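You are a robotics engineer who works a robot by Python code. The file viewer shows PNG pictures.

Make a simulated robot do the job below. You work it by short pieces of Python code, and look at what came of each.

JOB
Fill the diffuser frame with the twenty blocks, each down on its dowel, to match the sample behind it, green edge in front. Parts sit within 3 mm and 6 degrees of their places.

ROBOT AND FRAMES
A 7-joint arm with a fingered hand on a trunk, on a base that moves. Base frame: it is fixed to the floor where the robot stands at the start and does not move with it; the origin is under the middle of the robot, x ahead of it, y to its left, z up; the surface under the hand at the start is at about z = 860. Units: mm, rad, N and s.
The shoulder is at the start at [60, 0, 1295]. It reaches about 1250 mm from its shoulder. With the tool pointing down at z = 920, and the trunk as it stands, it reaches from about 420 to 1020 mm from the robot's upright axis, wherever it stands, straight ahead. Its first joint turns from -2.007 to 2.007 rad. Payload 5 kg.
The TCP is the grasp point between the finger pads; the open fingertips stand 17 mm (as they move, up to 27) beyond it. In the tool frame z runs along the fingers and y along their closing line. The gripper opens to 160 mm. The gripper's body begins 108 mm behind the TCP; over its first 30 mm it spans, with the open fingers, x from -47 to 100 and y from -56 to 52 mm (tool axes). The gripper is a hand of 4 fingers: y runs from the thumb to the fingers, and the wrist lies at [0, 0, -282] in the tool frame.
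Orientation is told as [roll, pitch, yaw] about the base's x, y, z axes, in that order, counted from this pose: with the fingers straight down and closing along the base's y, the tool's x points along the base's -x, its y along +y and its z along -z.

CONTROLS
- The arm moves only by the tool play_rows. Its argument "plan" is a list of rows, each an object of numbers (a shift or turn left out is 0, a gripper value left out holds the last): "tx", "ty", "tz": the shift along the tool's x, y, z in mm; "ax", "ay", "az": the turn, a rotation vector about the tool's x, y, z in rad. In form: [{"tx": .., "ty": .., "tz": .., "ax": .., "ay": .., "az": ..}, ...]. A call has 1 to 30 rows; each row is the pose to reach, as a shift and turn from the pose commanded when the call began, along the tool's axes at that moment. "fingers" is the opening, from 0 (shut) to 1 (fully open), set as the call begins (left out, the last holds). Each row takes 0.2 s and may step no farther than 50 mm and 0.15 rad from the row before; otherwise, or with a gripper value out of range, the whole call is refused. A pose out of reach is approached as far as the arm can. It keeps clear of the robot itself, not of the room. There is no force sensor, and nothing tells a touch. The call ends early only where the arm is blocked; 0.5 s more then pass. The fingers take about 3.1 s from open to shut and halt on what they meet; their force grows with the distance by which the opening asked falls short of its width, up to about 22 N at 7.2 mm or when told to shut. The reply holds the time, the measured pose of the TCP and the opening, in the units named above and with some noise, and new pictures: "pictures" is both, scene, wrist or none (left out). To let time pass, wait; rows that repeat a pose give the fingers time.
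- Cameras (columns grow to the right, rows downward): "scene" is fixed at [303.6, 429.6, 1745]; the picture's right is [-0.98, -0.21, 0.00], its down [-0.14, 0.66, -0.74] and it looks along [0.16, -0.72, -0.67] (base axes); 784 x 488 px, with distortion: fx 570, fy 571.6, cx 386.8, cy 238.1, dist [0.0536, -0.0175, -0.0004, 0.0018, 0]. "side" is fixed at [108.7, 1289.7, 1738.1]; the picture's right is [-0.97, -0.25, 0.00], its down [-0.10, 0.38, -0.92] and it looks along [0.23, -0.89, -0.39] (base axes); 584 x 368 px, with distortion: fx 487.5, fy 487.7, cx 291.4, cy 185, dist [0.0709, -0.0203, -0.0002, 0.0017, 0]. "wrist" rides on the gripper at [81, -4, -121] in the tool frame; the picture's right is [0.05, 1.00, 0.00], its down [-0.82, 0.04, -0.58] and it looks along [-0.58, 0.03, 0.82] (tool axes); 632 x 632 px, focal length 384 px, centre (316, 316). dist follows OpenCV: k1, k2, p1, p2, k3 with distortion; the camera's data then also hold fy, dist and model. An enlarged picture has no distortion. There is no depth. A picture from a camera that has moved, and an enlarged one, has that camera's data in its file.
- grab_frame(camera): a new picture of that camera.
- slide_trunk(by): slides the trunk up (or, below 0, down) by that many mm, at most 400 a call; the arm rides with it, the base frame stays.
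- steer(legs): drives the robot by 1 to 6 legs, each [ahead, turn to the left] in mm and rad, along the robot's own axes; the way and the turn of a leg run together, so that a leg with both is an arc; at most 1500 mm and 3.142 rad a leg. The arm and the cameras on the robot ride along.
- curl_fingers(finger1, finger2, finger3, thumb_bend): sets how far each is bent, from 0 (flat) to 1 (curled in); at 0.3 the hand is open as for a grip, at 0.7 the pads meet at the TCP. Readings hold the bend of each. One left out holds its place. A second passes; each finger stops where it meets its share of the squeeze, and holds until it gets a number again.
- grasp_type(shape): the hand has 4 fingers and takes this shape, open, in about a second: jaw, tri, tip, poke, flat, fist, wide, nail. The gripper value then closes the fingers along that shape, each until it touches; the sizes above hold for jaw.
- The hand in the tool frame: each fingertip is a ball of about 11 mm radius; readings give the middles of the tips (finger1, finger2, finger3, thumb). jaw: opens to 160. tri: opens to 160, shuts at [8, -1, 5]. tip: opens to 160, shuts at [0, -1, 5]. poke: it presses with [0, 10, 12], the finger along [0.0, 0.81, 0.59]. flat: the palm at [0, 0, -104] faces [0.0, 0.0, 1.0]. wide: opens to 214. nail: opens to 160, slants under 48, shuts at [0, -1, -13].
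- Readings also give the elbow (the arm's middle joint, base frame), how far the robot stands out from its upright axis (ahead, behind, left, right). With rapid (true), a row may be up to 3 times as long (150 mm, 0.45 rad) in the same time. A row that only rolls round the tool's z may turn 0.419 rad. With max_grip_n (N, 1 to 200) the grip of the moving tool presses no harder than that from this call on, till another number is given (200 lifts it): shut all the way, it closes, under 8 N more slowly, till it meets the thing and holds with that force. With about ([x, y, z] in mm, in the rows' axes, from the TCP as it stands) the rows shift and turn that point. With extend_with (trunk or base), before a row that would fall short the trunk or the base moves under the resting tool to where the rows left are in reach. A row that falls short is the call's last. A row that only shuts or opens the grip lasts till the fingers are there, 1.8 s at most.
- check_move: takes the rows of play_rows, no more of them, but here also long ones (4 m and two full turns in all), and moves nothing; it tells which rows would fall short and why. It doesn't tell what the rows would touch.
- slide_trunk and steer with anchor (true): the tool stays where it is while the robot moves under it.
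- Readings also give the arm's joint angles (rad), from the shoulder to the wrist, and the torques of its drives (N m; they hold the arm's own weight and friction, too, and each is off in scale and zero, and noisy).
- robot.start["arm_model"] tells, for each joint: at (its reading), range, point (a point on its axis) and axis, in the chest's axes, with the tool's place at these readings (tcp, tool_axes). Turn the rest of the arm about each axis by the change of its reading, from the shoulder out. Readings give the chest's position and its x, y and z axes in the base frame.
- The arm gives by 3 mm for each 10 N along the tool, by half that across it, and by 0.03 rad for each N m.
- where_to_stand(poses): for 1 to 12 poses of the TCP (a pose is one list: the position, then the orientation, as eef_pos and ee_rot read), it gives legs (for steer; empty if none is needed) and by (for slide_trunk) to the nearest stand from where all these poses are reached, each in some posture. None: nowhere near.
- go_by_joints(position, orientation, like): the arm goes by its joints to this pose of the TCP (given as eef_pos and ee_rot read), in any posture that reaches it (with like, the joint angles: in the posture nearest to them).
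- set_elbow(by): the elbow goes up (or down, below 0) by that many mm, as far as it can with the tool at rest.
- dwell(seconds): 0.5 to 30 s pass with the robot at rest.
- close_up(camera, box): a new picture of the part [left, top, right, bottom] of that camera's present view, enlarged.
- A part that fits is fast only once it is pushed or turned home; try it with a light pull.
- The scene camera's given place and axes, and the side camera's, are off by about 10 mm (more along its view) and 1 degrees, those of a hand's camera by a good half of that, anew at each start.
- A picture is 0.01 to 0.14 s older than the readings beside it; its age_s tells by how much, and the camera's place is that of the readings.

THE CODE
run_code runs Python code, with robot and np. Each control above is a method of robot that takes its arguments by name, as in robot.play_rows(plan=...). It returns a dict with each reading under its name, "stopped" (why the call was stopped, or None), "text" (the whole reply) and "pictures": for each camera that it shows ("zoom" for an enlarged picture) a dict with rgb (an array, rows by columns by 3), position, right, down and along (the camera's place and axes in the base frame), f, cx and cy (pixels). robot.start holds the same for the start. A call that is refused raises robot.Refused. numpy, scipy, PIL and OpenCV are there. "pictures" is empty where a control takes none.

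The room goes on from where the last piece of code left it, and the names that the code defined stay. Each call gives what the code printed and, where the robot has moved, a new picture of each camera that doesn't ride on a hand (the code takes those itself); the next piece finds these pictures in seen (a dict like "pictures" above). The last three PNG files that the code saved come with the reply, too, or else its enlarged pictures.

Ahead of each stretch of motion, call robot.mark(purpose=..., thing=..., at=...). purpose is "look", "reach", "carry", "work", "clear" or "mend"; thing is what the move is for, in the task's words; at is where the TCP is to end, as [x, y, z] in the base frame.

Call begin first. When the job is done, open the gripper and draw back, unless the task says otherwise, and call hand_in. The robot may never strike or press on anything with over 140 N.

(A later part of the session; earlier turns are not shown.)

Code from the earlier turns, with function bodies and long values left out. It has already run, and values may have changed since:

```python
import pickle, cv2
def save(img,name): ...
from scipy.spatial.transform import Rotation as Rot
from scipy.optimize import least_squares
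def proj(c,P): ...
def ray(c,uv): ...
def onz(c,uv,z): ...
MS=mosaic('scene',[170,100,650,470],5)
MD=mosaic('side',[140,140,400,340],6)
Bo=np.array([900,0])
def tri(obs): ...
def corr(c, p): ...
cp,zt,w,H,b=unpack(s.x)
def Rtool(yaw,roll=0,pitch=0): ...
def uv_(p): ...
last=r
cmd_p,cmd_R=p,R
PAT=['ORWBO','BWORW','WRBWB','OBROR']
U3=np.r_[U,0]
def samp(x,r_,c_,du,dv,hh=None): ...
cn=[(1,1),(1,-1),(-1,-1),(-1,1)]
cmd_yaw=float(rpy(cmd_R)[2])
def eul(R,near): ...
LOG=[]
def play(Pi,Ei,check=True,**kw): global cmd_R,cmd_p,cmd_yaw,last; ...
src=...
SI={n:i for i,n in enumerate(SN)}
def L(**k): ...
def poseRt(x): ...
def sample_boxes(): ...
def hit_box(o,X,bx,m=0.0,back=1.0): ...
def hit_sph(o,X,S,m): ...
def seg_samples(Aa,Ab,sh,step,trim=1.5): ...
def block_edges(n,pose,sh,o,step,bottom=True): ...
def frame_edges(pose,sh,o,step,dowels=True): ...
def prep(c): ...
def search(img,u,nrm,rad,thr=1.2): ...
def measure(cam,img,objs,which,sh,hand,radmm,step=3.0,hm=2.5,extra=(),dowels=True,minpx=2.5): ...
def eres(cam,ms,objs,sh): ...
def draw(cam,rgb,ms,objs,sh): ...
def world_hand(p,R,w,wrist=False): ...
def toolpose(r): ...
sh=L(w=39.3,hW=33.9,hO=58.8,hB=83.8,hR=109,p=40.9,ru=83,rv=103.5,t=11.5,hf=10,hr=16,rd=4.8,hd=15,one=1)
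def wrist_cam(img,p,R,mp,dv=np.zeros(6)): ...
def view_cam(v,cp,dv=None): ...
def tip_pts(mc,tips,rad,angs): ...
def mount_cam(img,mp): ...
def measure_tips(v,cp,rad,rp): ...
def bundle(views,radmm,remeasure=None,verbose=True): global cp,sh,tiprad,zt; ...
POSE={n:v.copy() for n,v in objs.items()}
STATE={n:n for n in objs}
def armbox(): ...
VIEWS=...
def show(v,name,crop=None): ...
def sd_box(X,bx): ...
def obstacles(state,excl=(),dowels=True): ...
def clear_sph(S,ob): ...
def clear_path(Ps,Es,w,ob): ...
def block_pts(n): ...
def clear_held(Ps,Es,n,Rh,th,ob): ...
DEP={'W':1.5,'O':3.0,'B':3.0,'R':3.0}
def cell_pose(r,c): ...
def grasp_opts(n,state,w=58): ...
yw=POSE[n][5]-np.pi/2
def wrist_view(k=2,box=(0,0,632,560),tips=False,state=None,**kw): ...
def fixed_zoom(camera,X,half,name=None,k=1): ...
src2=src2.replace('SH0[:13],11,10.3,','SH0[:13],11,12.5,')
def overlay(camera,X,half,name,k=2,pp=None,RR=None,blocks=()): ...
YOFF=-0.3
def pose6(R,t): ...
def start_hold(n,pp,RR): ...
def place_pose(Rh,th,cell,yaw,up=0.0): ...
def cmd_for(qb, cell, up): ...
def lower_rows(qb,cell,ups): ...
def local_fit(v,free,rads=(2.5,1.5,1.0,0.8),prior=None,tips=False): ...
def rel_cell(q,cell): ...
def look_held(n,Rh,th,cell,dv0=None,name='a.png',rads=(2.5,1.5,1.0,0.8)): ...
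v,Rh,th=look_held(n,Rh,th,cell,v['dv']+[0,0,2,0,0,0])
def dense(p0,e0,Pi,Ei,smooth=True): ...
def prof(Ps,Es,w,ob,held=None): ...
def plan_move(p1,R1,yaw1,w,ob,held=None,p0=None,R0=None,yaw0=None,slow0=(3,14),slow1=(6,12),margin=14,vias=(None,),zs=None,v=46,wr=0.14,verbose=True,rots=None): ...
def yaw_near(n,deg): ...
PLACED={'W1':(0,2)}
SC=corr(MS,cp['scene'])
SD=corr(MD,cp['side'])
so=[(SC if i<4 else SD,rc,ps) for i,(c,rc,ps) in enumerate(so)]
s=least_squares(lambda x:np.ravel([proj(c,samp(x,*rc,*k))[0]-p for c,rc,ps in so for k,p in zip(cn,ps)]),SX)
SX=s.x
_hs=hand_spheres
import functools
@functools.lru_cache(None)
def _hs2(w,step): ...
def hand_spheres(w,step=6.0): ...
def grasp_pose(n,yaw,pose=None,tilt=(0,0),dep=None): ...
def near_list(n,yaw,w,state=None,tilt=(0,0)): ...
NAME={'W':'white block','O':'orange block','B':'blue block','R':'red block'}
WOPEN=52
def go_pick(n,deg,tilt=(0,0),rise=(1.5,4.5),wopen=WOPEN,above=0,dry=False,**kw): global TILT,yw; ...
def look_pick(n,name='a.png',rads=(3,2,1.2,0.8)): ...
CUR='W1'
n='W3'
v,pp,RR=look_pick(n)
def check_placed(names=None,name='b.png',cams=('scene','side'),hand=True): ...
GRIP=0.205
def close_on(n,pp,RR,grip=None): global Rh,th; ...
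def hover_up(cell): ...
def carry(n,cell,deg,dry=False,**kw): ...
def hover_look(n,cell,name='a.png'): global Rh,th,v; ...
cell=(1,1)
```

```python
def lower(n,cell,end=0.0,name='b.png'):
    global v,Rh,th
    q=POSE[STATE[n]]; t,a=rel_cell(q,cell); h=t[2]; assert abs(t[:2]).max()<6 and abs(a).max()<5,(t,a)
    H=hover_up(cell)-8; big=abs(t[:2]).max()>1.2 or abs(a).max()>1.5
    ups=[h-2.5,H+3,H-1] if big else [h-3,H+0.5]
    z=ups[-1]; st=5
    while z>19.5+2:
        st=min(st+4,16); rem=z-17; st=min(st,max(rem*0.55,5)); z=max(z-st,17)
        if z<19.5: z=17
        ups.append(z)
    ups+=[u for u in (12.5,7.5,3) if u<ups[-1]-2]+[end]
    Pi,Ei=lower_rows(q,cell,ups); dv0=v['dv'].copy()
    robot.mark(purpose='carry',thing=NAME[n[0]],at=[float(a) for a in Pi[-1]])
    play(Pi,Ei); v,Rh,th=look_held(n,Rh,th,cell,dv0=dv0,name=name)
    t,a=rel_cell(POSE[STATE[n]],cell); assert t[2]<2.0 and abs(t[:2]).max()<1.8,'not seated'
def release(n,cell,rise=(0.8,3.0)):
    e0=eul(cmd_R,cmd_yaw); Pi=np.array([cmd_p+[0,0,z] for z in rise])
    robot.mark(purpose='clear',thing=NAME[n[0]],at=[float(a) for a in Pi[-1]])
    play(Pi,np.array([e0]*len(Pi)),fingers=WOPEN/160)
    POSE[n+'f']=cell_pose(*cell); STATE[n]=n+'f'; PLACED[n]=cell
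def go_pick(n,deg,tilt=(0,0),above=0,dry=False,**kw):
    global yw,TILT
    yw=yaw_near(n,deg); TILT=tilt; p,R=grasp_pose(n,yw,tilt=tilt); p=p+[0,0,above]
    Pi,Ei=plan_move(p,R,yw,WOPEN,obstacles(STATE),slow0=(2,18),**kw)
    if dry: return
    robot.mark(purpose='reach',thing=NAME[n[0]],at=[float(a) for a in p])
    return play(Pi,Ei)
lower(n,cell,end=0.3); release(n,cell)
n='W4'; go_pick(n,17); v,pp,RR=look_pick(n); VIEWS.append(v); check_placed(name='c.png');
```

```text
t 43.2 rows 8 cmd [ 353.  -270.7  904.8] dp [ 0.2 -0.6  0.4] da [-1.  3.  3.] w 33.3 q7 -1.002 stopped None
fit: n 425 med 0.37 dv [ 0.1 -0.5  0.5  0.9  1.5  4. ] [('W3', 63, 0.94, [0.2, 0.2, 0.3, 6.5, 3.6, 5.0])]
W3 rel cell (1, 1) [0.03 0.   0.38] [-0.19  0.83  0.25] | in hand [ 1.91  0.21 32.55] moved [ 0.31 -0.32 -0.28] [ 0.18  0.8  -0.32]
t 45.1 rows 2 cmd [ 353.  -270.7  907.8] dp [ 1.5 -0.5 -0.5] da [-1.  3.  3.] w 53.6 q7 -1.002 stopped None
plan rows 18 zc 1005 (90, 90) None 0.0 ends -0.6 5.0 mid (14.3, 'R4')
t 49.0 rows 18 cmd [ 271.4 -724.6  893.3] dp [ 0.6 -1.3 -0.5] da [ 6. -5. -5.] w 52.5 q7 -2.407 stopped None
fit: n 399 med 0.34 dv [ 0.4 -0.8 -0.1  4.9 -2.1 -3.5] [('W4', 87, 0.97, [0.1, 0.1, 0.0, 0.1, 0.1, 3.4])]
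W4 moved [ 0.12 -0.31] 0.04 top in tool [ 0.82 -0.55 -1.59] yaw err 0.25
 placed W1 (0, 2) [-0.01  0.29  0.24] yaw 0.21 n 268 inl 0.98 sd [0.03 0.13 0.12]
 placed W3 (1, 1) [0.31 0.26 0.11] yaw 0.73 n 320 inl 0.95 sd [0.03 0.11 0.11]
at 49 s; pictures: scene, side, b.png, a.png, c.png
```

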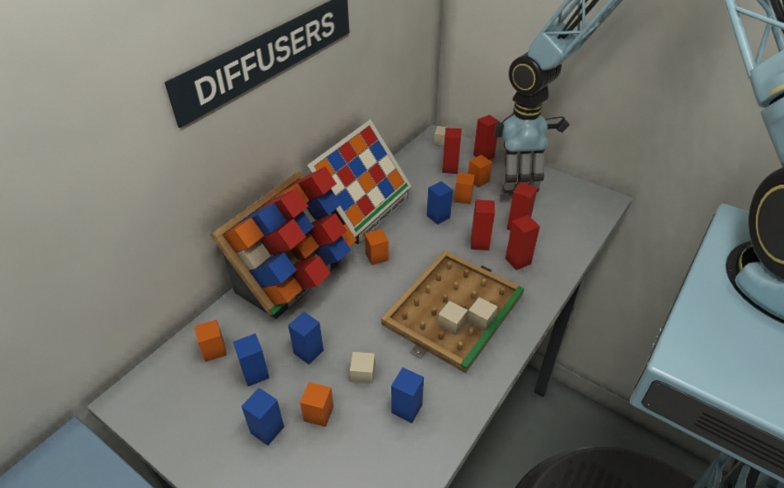

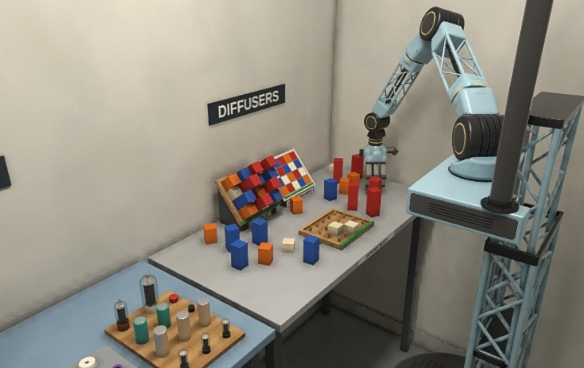

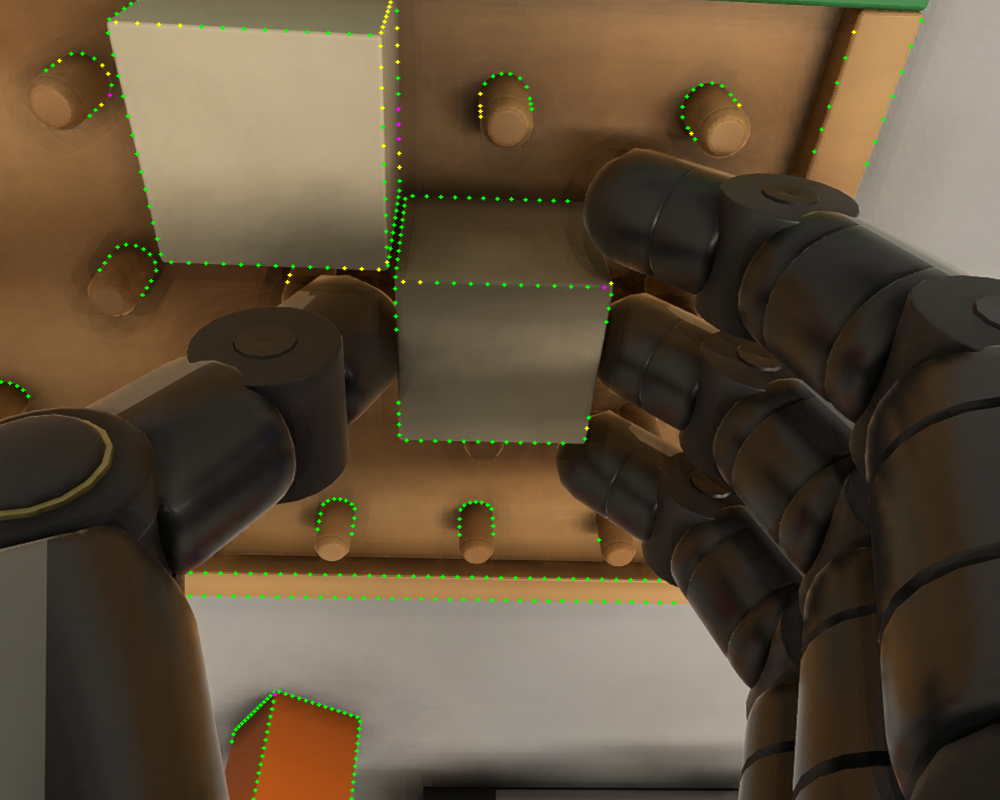

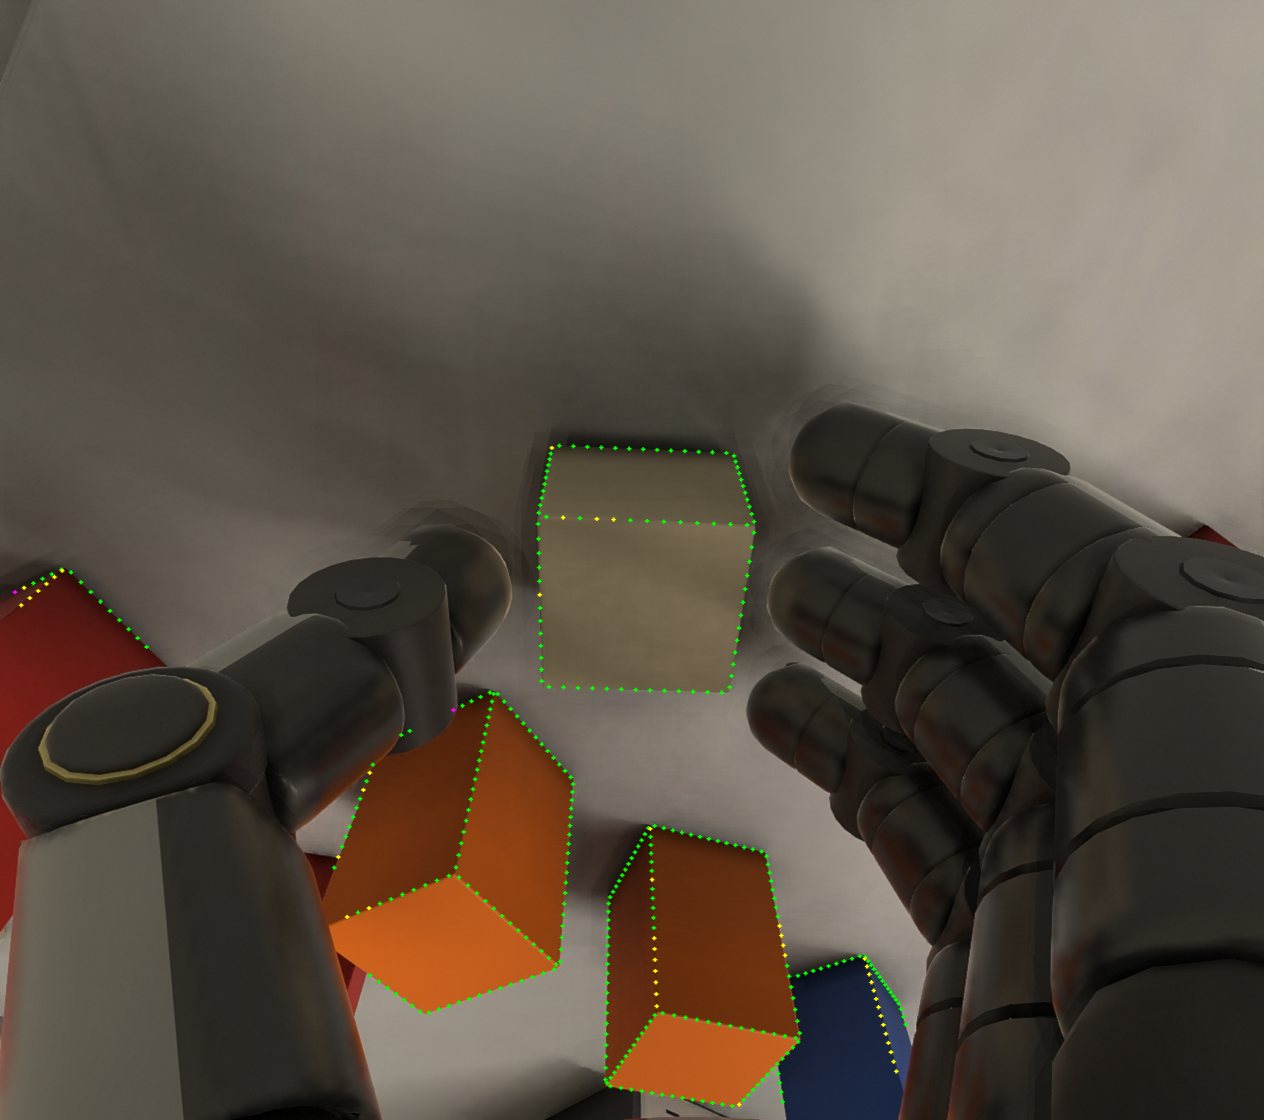

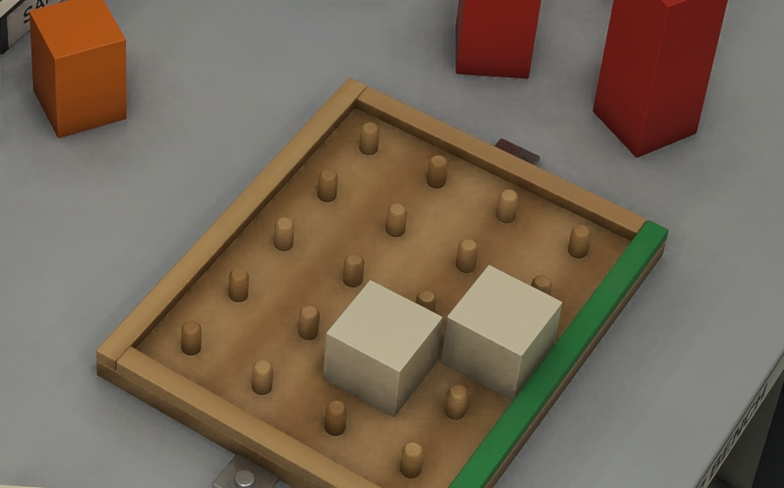

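```python
src2=src2.replace("Ps[v['ix']]=[.4,.4,.4,.0015,.0015,.002]","Ps[v['ix']]=[.7,.7,.5,.003,.003,.004]"); exec(src2)
bundle(VIEWS,1.0,verbose=False); bundle(VIEWS,0.9)
pp,RR=wrist_cam(v['img'],v['p'],v['R'],cp['wrist'],v['dv'])[1:]
print(rel_cell(POSE['W1f'],(0,2)))
_measure=measure
def measure(cam,img,objs,which,sh,hand,radmm,step=3.0,**kw):
    out=[]
    for k in which: out+=_measure(cam,img,objs,[k],sh,hand,radmm,step=(min(step,1.5) if k==FOCUS else step),**kw)
    return out
FOCUS=n
def look_held(n,Rh,th,cell,dv0=None,name='a.png',rads=(2.5,1.5,1.0,0.8)):
    global FOCUS
    key='%s_%dh'%(n,len(LOG)); STATE[n]=key; FOCUS=n
    v=wrist_view(k=2.5,box=(0,0,632,505))
    if dv0 is not None: v['dv']=dv0.copy()
    pp,RR=wrist_cam(v['img'],v['p'],v['R'],cp['wrist'],v['dv'])[1:]
    POSE[key]=pose6(RR@Rh,pp+RR@th)
    pp,RR=local_fit(v,[n],rads)
    Rb,tb=poseRt(POSE[key]); Rh2,th2=RR.T@Rb,RR.T@(tb-pp)
    print(n,'rel cell',cell,*rel_cell(POSE[key],cell),'| in hand',th2.round(2),'moved',(th2-th).round(2),np.degrees(Rot.from_matrix(Rh2@Rh.T).as_rotvec()).round(2))
    if name: show(v,name,np.s_[200:1100,300:1300])
    return v,Rh2,th2
def note_placed(**kw):
    out=check_placed(**kw)
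    for k,q in out.items():
        t,a=rel_cell(q,PLACED[k])
        if abs(t).max()<1.5 and abs(a[2])<3:
            c=cell_pose(*PLACED[k]); d=ray(SC,proj(SC,q[:3]))[0]; q=q.copy(); q[:3]+=d*(c[2]-q[2])/d[2]*0.8; q[2]=c[2]; POSE[STATE[k]]=q
note_placed(name=None)
close_on(n,pp,RR); cell=(1,4); carry(n,cell,-22); hover_look(n,cell); VIEWS.append(v)
```

```text
cp {'scene': array([-4.234, -4.586,  5.346, -0.018, -0.02 , -0.006]), 'side': array([ 2.554,  0.527,  5.869, -0.004, -0.002, -0.001]), 'wrist': array([-3.248,  1.888, -6.934,  0.009,  0.006,  0.   ])} 
sd wrist [0.482 0.413 1.092 0.001 0.001 0.001] zt 860.18 0.99 tips [10.742 12.871]
{'w': 39.57, 'hW': 34.44, 'hO': 59.2, 'hB': 84.2, 'hR': 108.88, 'p': 40.9, 'ru': 82.6, 'rv': 103.14, 't': 11.52, 'hf': 11.88, 'hr': 19.17, 'rd': 4.94, 'hd': 15.0, 'one': 1.0} sd w 0.04433605225624177
res [('scene', 1839, 0.2), ('side', 1753, 0.18), ('wrist', 227, 0.18), ('wrist', 220, 0.18), ('wrist', 279, 0.19), ('wrist', 601, 0.26), ('wrist', 536, 0.28), ('wrist', 152, 0.31), ('wrist', 517, 0.27), ('wrist', 402, 0.33)]
dv [array([-0.1, -0.2,  0.2, -1.4,  0.3, -0.3]), array([-0.1, -0.3, -0.4,  0.8,  0.3,  1.1]), array([ 0.4,  0.1, -1. ,  2.7,  1.3,  4. ]), array([-0.1,  0. ,  0.2,  1.1, -1.1, -2.1]), array([ 0.2,  0.6,  0.2,  0.1,  0.1, -4.9]), array([-0.5,  0.2,  0.7, -0.5,  0.5,  3.6]), array([-0.2,  0. ,  0.3, -0.6,  1.9,  3.6]), array([ 0.2, -0.4, -0.2,  4. , -1.6, -4.3])]
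(array([0.01, 0.23, 0.  ]), array([0.  , 0.  , 0.08]))
 placed W1 (0, 2) [-0.01  0.27  0.23] yaw 0.21 n 268 inl 0.99 sd [0.03 0.12 0.12]
 placed W3 (1, 1) [0.29 0.28 0.11] yaw 0.75 n 321 inl 0.95 sd [0.03 0.11 0.11]
t 50.0 rows 3 cmd [ 270.8 -725.   893.3] dp [ 0.5 -0.9 -0.4] da [-2.  2.  1.] w 36.3 q7 -2.4 stopped None
[[29.2, 26.5, 5.9], [-0.3, 29.3, 6.0], [-30.6, 26.3, 6.5], [0.2, -28.6, 4.3]]
hand clearance at the seat (1.1, 'dowel23', 0)
plan rows 16 zc 1025 (90, 90) None 0.0 ends 32.4 8.0 mid (21.9, 'R3')
t 53.7 rows 16 cmd [ 306.3 -383.1  928. ] dp [-0.   1.2  0.5] da [3. 4. 1.] w 34.2 q7 -1.316 stopped None
[[29.9, 24.7, 5.6], [0.2, 30.1, 7.3], [-30.0, 25.5, 5.7], [0.0, -29.7, 3.8]]
fit: n 453 med 0.35 dv [ 1.4  0.5  0.4  0.1  3.6 -0. ] [('W4', 132, 0.88, [0.1, 0.1, 0.2, 4.3, 2.1, 3.0])]
W4 rel cell (1, 4) [ 0.59  1.08 23.57] [-1.1   1.11 -0.17] | in hand [-0.29  0.09 32.75] moved [-0.29  0.39 -0.19] [1.02 0.92 0.17]
at 54 s; pictures: scene, side, a.png
```

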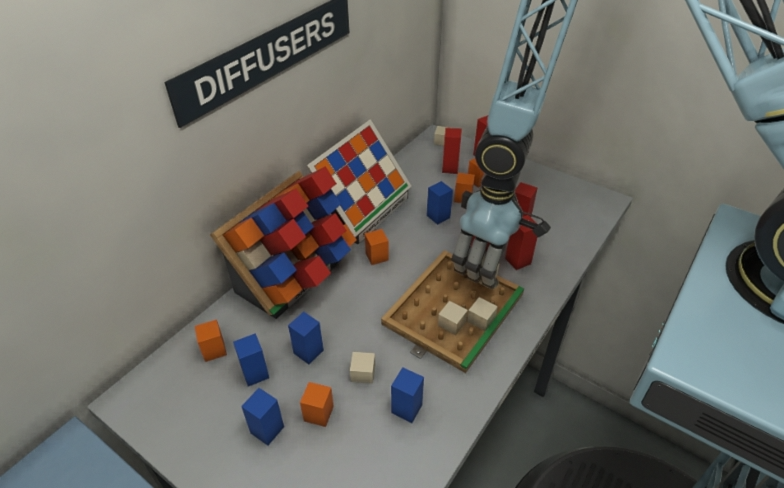

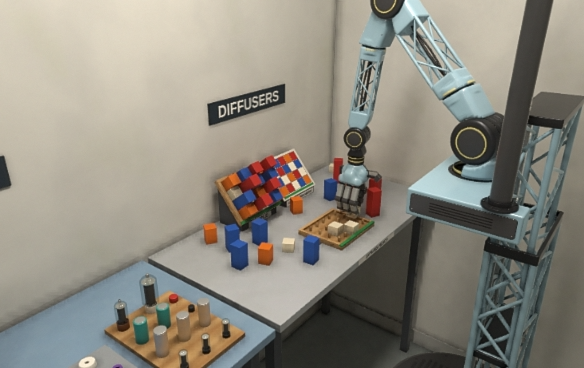

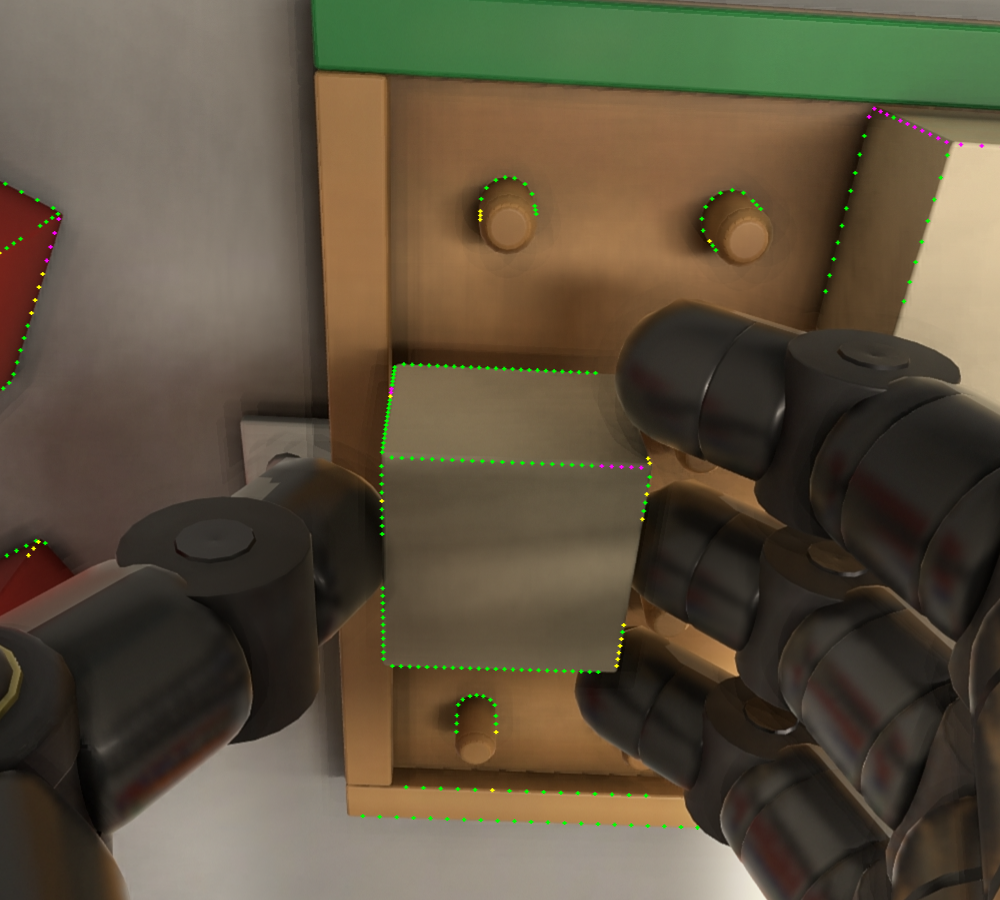

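```python
s_old='''        a=(N[i]@ol[:2]-ext[i])/np.linalg.norm(ol)
        if abs(a)<0.15: continue
        out.append(seg_samples(Pt(i,1,L(hr=1)),Pt(i+1,1,L(hr=1)),sh,step*1.5,4))
        out.append(seg_samples(Pt(i,0,L(hr=1)),Pt(i+1,0,L(hr=1)),sh,step*1.5,4))
        if a>0.2:'''
s_new='''        a=(N[i]@ol[:2]-ext[i])/np.linalg.norm(ol); ao=a-g('t')/np.linalg.norm(ol)
        if ao<0 or ao>0.3: out.append(seg_samples(Pt(i,1,L(hr=1)),Pt(i+1,1,L(hr=1)),sh,step,4))
        if a>0 or a<-0.2: out.append(seg_samples(Pt(i,0,L(hr=1)),Pt(i+1,0,L(hr=1)),sh,step,4))
        if ao>0.1:'''
assert s_old in src
i0=src.index('def frame_edges'); i1=src.index('def prep'); exec(src[i0:i1].replace(s_old,s_new))
pp,RR=local_fit(v,[n],(1.2,0.8,0.8)); print(rel_cell(POSE[STATE[n]],cell)); show(v,'a.png')
Rb,tb=poseRt(POSE[STATE[n]]); Rh,th=RR.T@Rb,RR.T@(tb-pp)
overlay('side',cmd_p,40,'b.png',2,blocks=[(n,POSE[STATE[n]])])
```

```text
fit: n 564 med 0.36 dv [ 1.2  1.   0.2 -1.4  3.  -0.3] [('W4', 130, 0.87, [0.1, 0.1, 0.2, 4.3, 2.0, 3.0])]
(array([ 0.55,  1.19, 23.39]), array([-1.17,  1.05, -0.2 ]))
at 54 s; pictures: a.png, b.png
```

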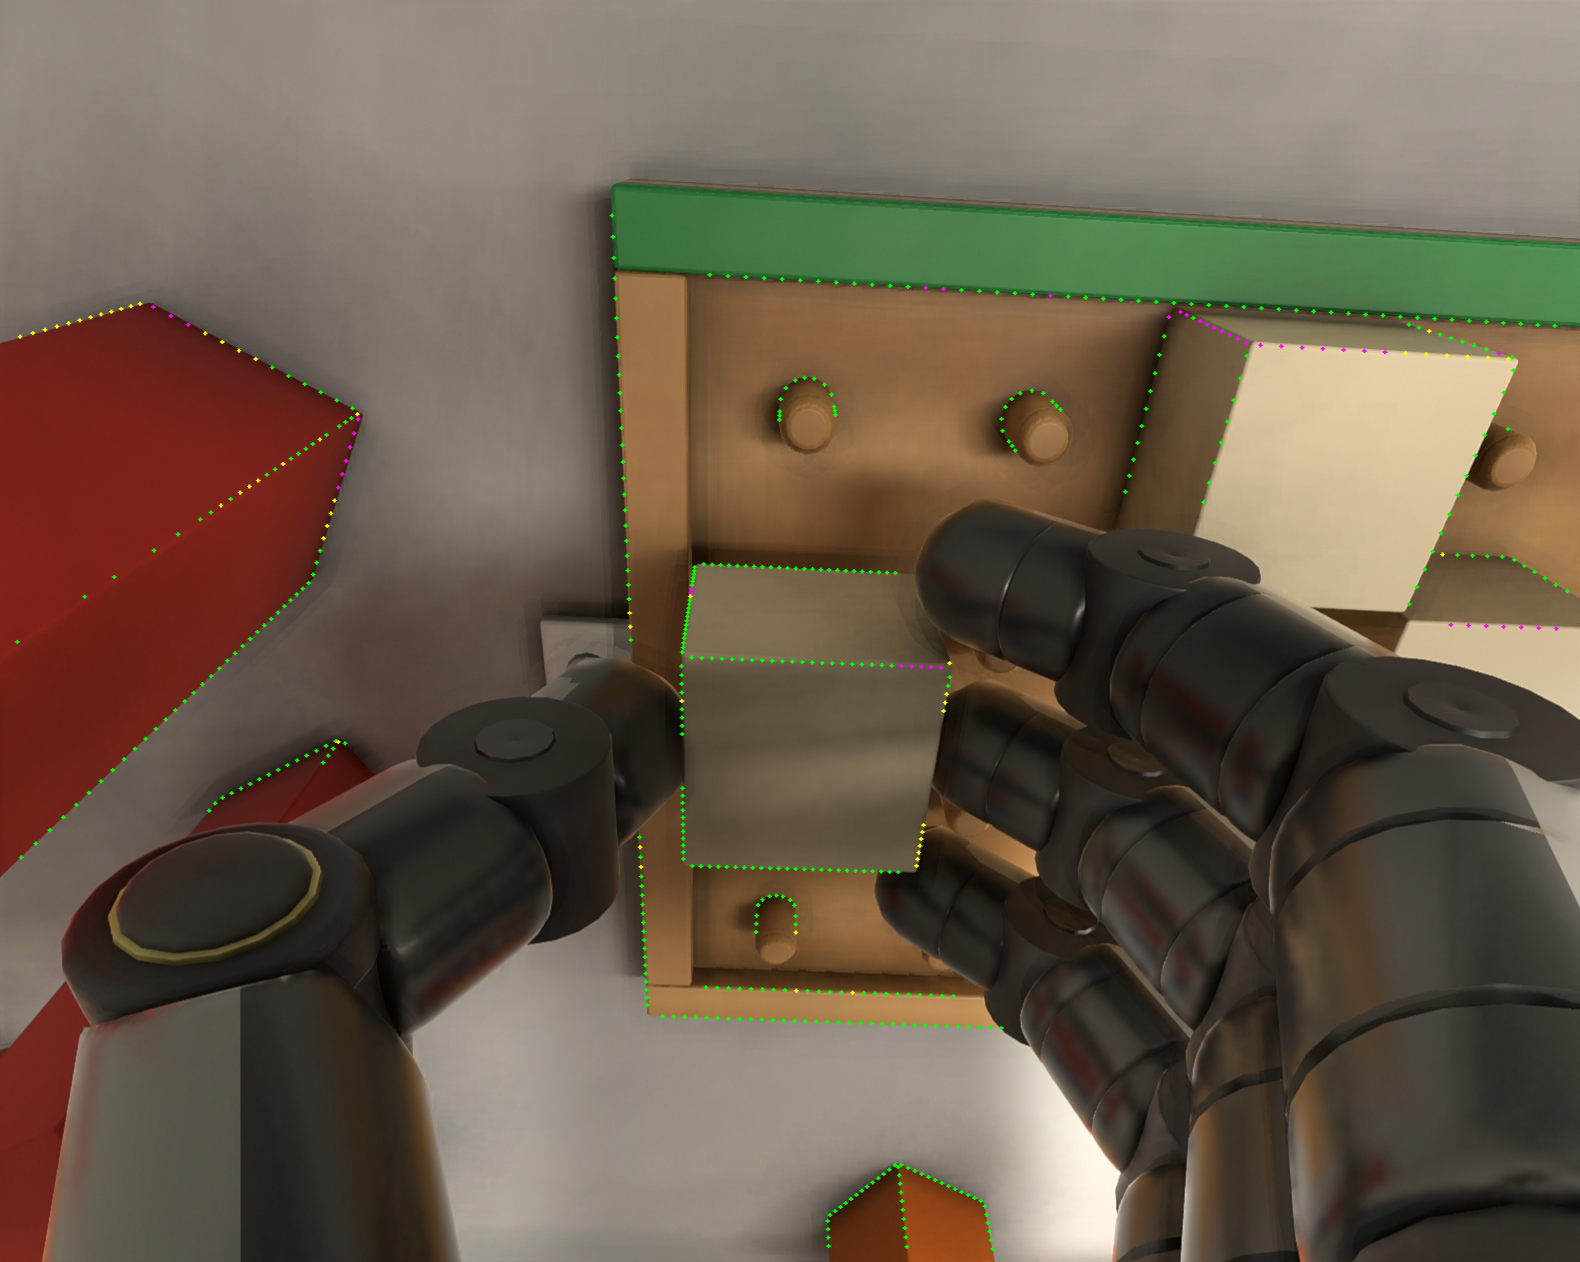

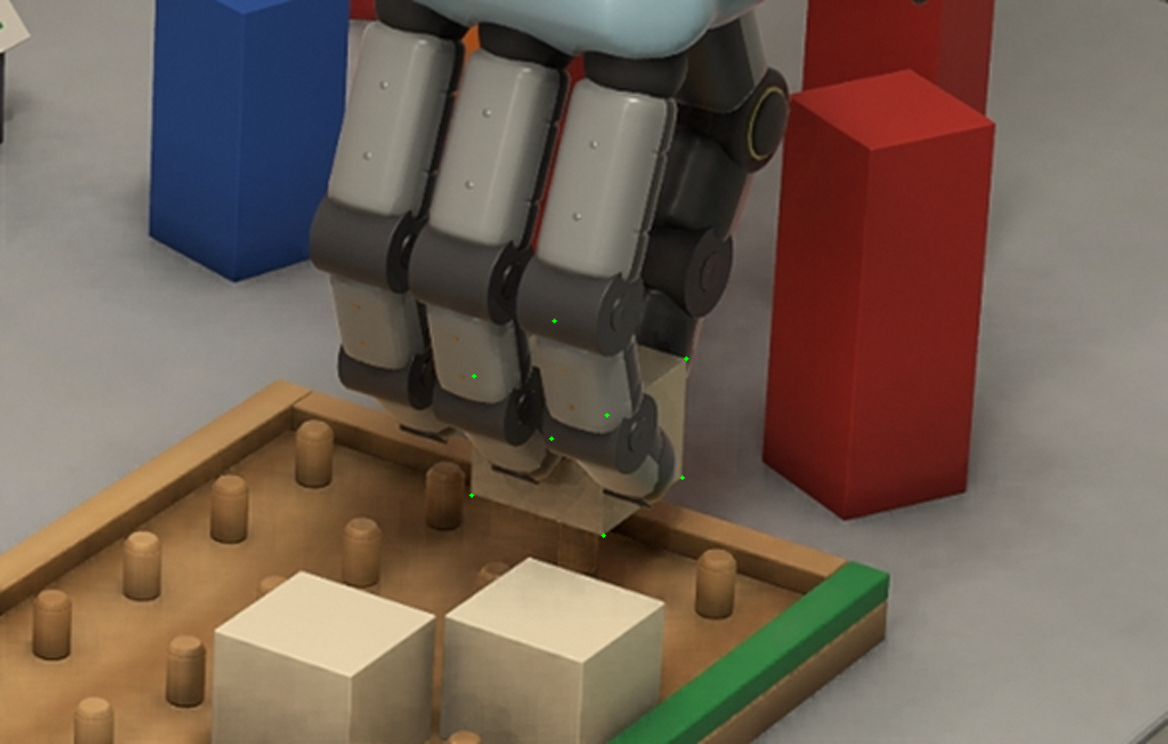

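```python
lower(n,cell,end=0.2); release(n,cell)
SG1=prep(robot.close_up(camera='scene',box=[155,0,365,135])['pictures']['zoom']); SG2=prep(robot.close_up(camera='side',box=[195,75,300,141])['pictures']['zoom'])
save(SG1['rgb'],'a.png'); save(SG2['rgb'],'c.png')
```

```text
t 55.4 rows 6 cmd [ 304.6 -384.4  904.8] dp [-0.1  1.   0.3] da [ 2.  1. -2.] w 34.3 q7 -1.326 stopped None
fit: n 467 med 0.26 dv [ 0.4  0.2 -0.2  0.9  0.  -3.3] [('W4', 132, 0.79, [0.1, 0.1, 0.2, 4.8, 2.5, 2.7])]
W4 rel cell (1, 4) [-0.52 -0.35  0.45] [-0.07 -0.31 -0.25] | in hand [ 0.22  0.01 32.06] moved [ 0.52 -0.06 -0.72] [ 0.26 -0.2   0.07]
t 57.1 rows 2 cmd [ 304.6 -384.4  907.8] dp [ 0.8 -1.5  1.2] da [ 2.  1. -2.] w 51.6 q7 -1.326 stopped None
at 57 s; pictures: scene, side, b.png, a.png, c.png
```

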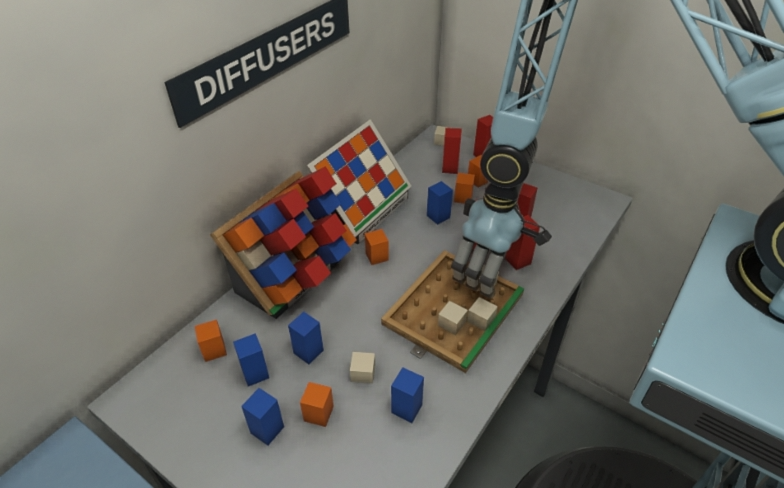

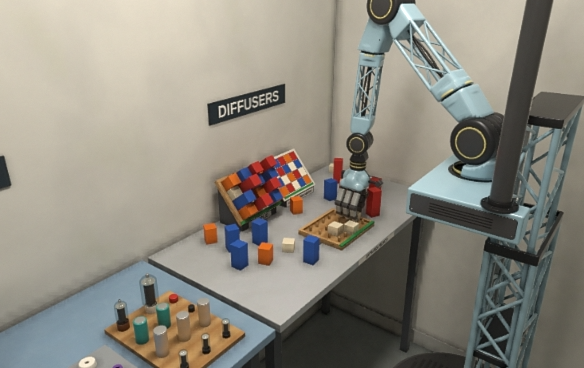

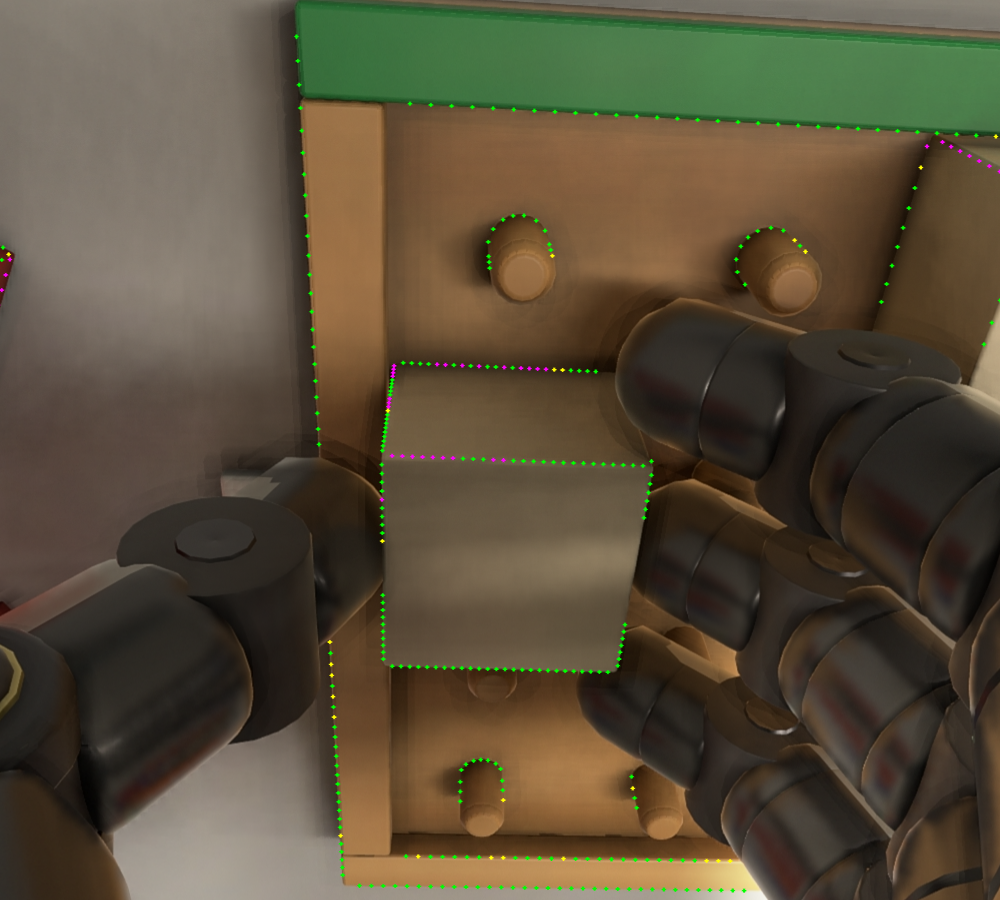

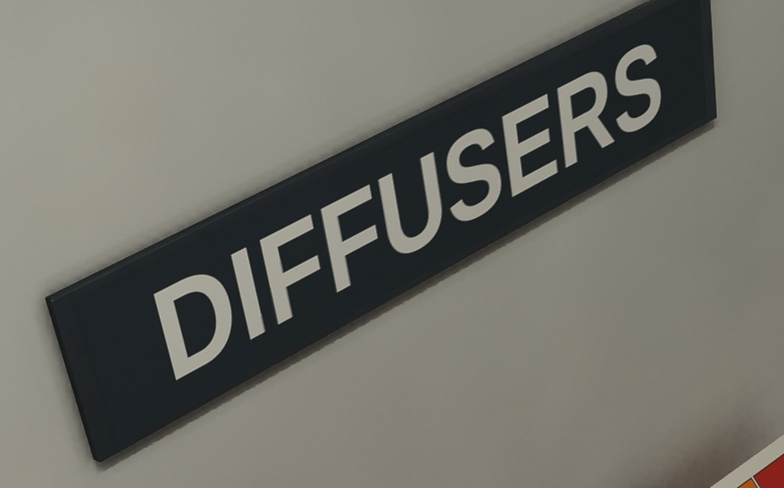

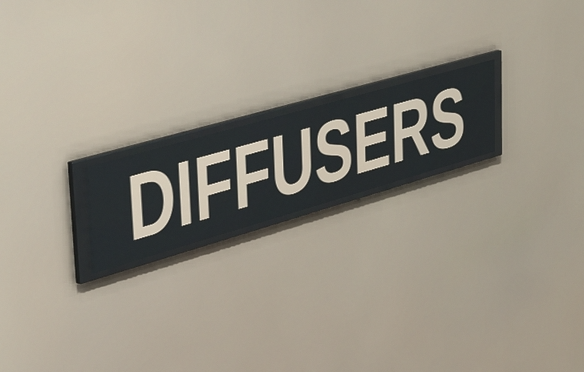

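```python
c1,c2=corr(SG1,cp['scene']),corr(SG2,cp['side'])
for a_,b_ in [((176,379),(134,240)),((153,292),(129,177)),((717,118),(502,154)),((46,297),(68,161)),((548,94),(386,106))]:
    X,e=tri([(c1,a_),(c2,b_)]); print(uv_(X),X[2],e)
SC=corr(MS,cp['scene']); SD=corr(MD,cp['side'])
for c,u in ((SC,Bo+(432,40)),(SD,(1146,60))):
    d=ray(c,u)[0]; print([uv_(c['position']+d*((uu-c['position']@U3)/(d@U3)))[0] for uu in (855,860,865,870,880)])
print('skirt',uv_(onz(SD,[(1145,987),(1555,1172)],0)),'table',uv_(onz(SC,[Bo+(410,126),Bo+(1099,378)],zt)), 'W5',uv_(POSE['W5']))
save(cv2.resize(MD['rgb'][820:1200,1080:1560],None,fx=2,fy=2),'a.png'); save(cv2.resize(MS['rgb'][0:300,1200:1600],None,fx=2.5,fy=2.5),'b.png')
```

```text
[[865.  16.]] 1257.7 [array([0.6, 0.3]), array([-0.4, -0.2])]
[[869.  14.]] 1298.6 [array([0.7, 0.4]), array([-0.4, -0.3])]
[[ 863. -370.]] 1240.5 [array([-0., -0.]), array([0., 0.])]
[[869.  65.]] 1318.9 [array([-0.2, -0.1]), array([0.1, 0.1])]
[[ 865. -239.]] 1300.3 [array([-0.8, -0.3]), array([0.6, 0.2])]
[array([ 855., -724.]), array([ 860., -732.]), array([ 865., -741.]), array([ 870., -749.]), array([ 880., -766.])]
[array([ 855., -727.]), array([ 860., -735.]), array([ 865., -743.]), array([ 870., -751.]), array([ 880., -766.])]
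skirt [[ 825. -735.]
 [ 397. -735.]] table [[ 851. -698.]
 [ 437. -701.]] W5 [[ 782. -642.]]
at 57 s; pictures: a.png, b.png
```

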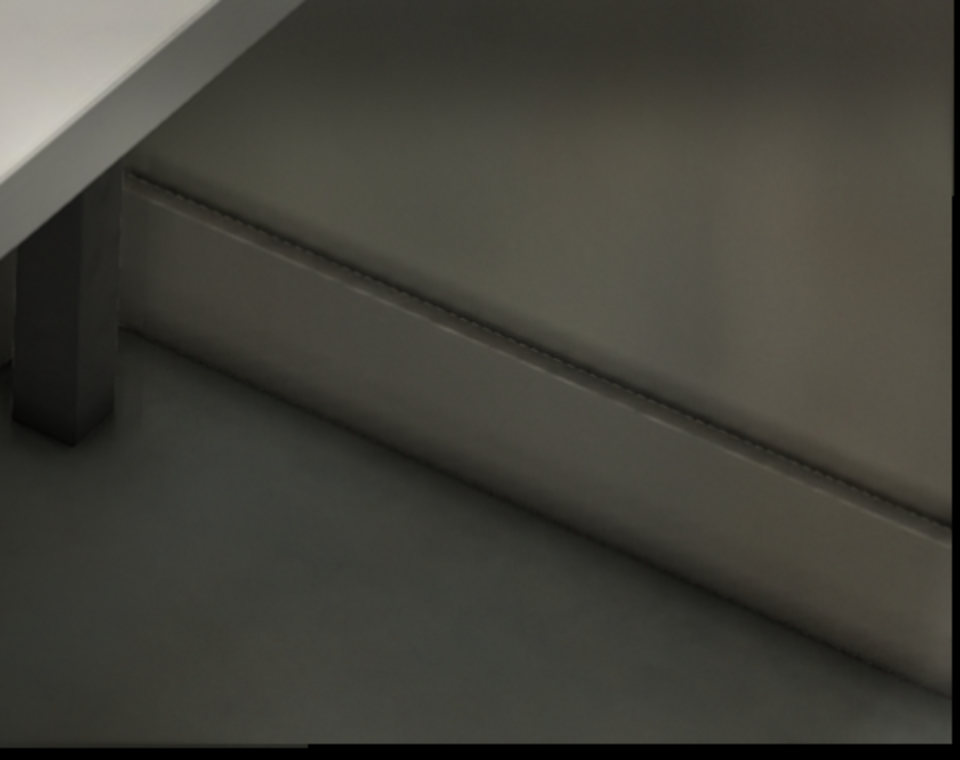

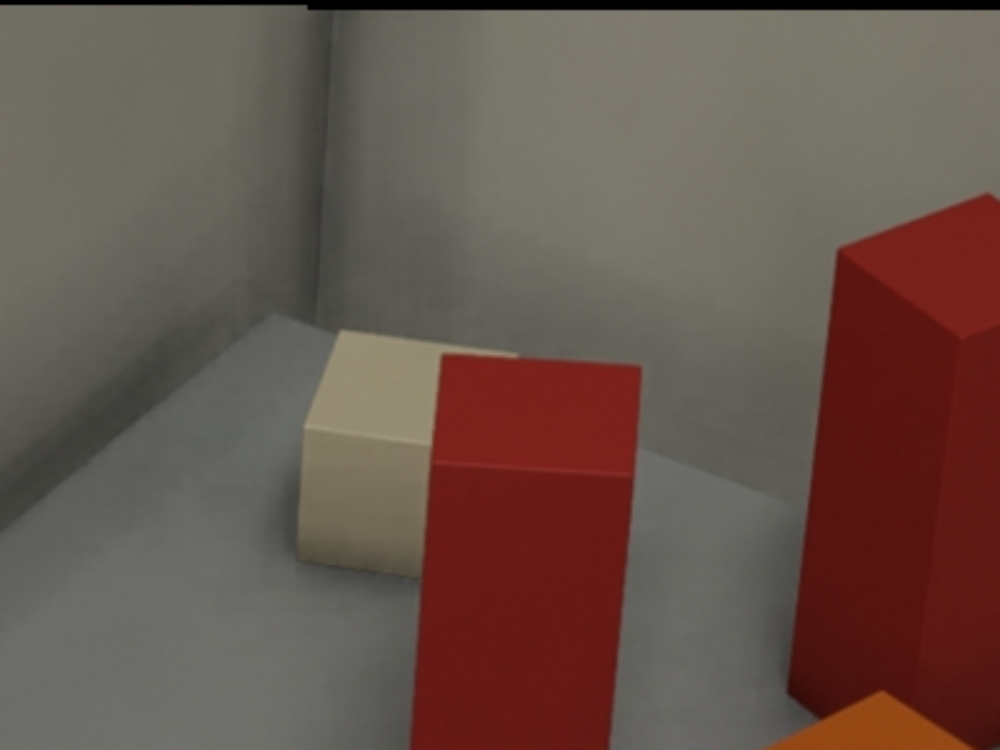

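```python
WALL_U,WALL_V=866.,-745.
n='W5'; FOCUS=n
for t in ((0,0),(0,-.03)): print(near_list(n,yaw_near(n,-2),52,tilt=t))
go_pick(n,-2,tilt=(0,-.03)); v,pp,RR=look_pick(n); VIEWS.append(v); note_placed(name='c.png')
```

```text
[('wallB', (18.3, 192)), ('R1', (19.3, 0)), ('wallR', (21.5, 192)), ('R2', (43.4, 0))]
[('R1', (19.1, 16)), ('wallR', (20.8, 0)), ('wallB', (22.6, 0)), ('R2', (39.6, 0))]
plan rows 20 zc 1017 (90, 90) None 0.0 ends 2.0 5.0 mid (20.5, 'R1')
t 61.5 rows 20 cmd [ 473.7 -894.2  893.1] dp [ 0.6  0.7 -0.7] da [2. 3. 4.] w 51.7 q7 -2.286 stopped None
fit: n 233 med 0.3 dv [ 0.2  0.8 -0.3  2.8  2.2  1.4] [('W5', 173, 0.86, [0.1, 0.1, 0.0, 0.1, 0.1, 2.9])]
W5 moved [ 0.23 -1.03] -0.21 top in tool [-0.71 -2.69 -1.77] yaw err -0.28
 placed W1 (0, 2) [-0.    0.24  0.22] yaw 0.21 n 268 inl 1.0 sd [0.03 0.12 0.12]
 placed W3 (1, 1) [0.3  0.26 0.09] yaw 0.74 n 322 inl 0.96 sd [0.03 0.11 0.11]
 placed W4 (1, 4) [-0.13 -0.07  0.2 ] yaw -0.08 n 297 inl 0.98 sd [0.03 0.14 0.12]
at 62 s; pictures: scene, side, a.png, c.png
```

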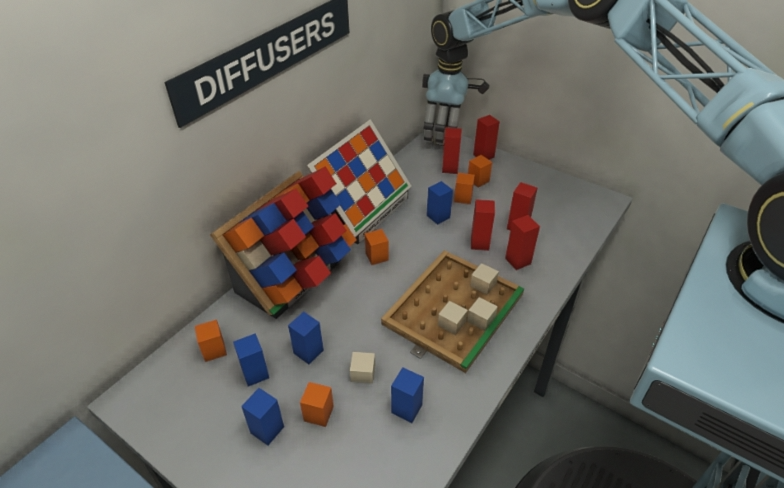

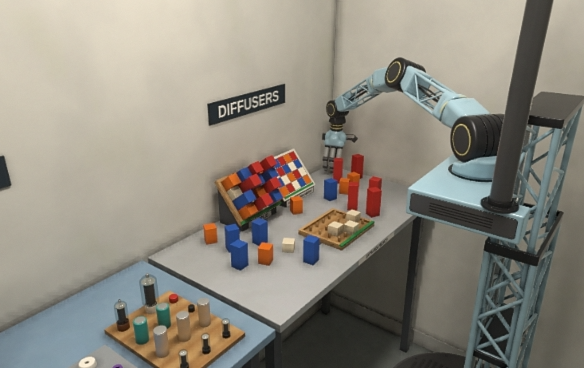

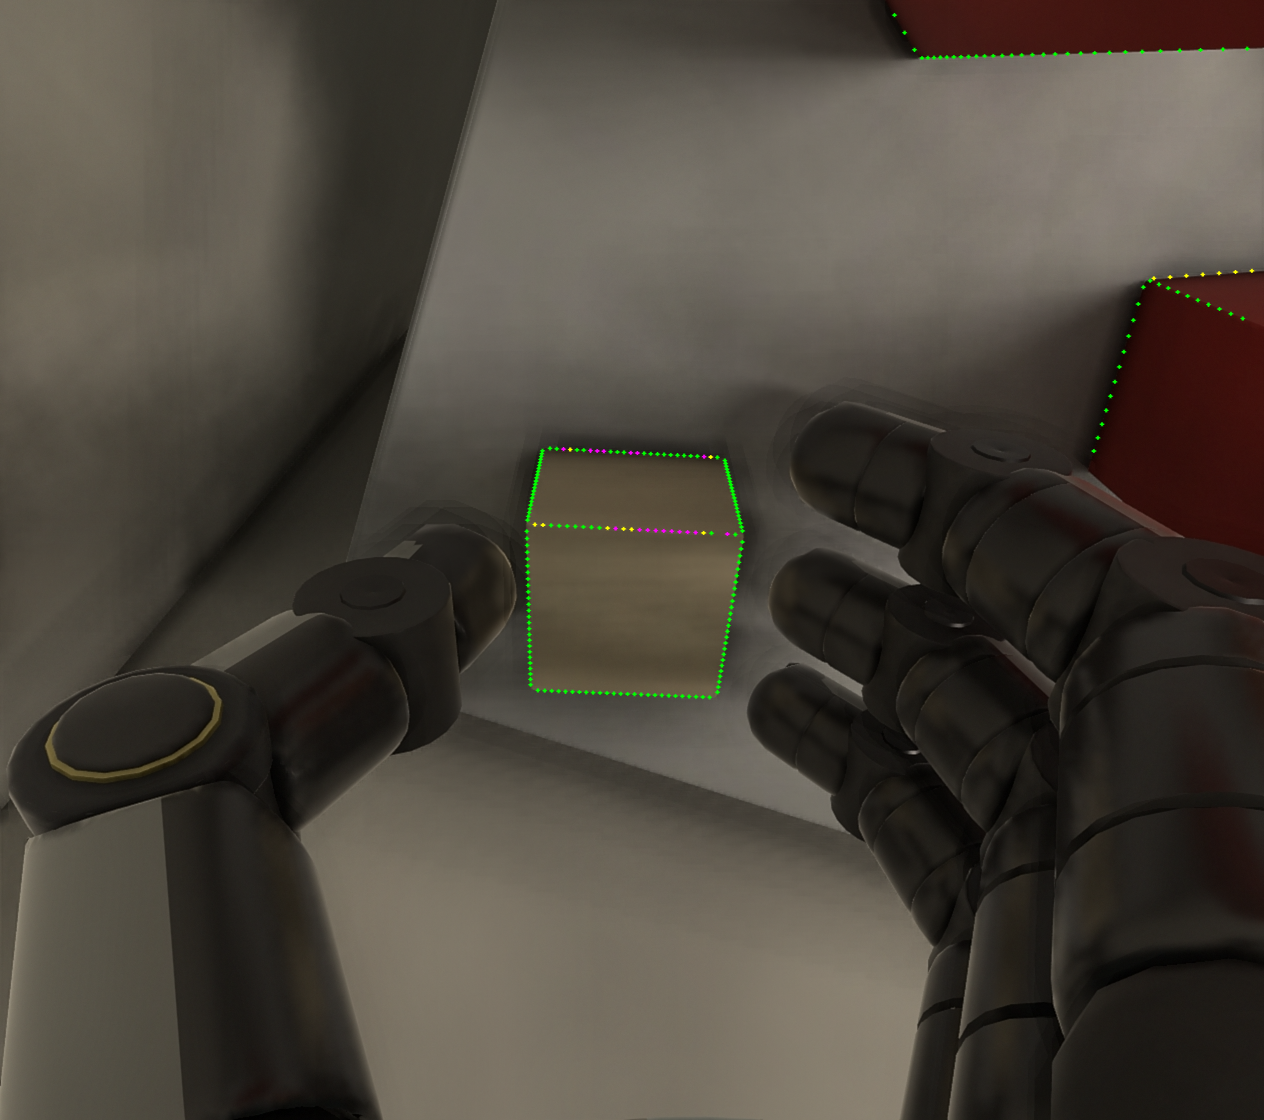

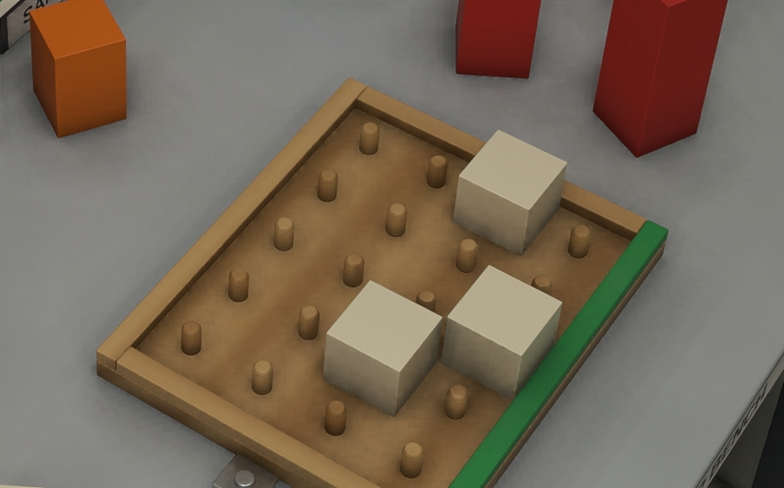

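```python
close_on(n,pp,RR); cell=(2,3); carry(n,cell,-22); hover_look(n,cell); VIEWS.append(v)
overlay('side',cmd_p,40,'b.png',2,blocks=[(n,POSE[STATE[n]])])
for d in (8,-82,-172): print(d,near_list('W2',yaw_near('W2',d),52))
```

```text
t 62.6 rows 3 cmd [ 474.2 -896.6  893.4] dp [-0.3  1.4 -0.9] da [7. 3. 1.] w 37.0 q7 -2.283 stopped None
[[29.5, 27.0, 5.5], [-0.1, 31.1, 6.1], [-30.1, 27.2, 4.6], [0.4, -27.8, 2.8]]
hand clearance at the seat (-0.1, 'dowel24', 0)
plan rows 20 zc 1020 (90, 90) None 0.0 ends 20.1 8.3 mid (16.5, 'R1')
t 67.0 rows 20 cmd [ 359.7 -361.1  947.4] dp [-0.8  0.4  0.3] da [-1.  1.  0.] w 34.7 q7 -1.187 stopped None
[[30.1, 26.1, 5.1], [-0.8, 30.5, 5.8], [-31.0, 25.2, 5.2], [-0.1, -28.9, 3.7]]
fit: n 768 med 0.28 dv [-0.3  0.6 -0.3 -0.  -0.1  0.2] [('W5', 133, 0.86, [0.1, 0.1, 0.2, 3.8, 2.1, 2.9])]
W5 rel cell (2, 3) [-0.86  1.69 42.45] [-0.74  0.7   0.11] | in hand [ 1.19  0.97 32.58] moved [ 0.35  1.27 -0.35] [ 0.74  0.7  -0.12]
8 [('O1', (3.1, 8)), ('B4', (14.1, 0)), ('rim3', (54.4, 0)), ('rim2', (54.7, 0))]
-82 [('B3', (2.9, 0)), ('O1', (22.1, 8)), ('B4', (23.1, 0)), ('sample1', (59.0, 24))]
-172 [('O1', (30.3, 0)), ('B3', (36.4, 32)), ('rim3', (37.1, 0)), ('B4', (42.2, 0))]
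at 67 s; pictures: scene, side, a.png, b.png
```

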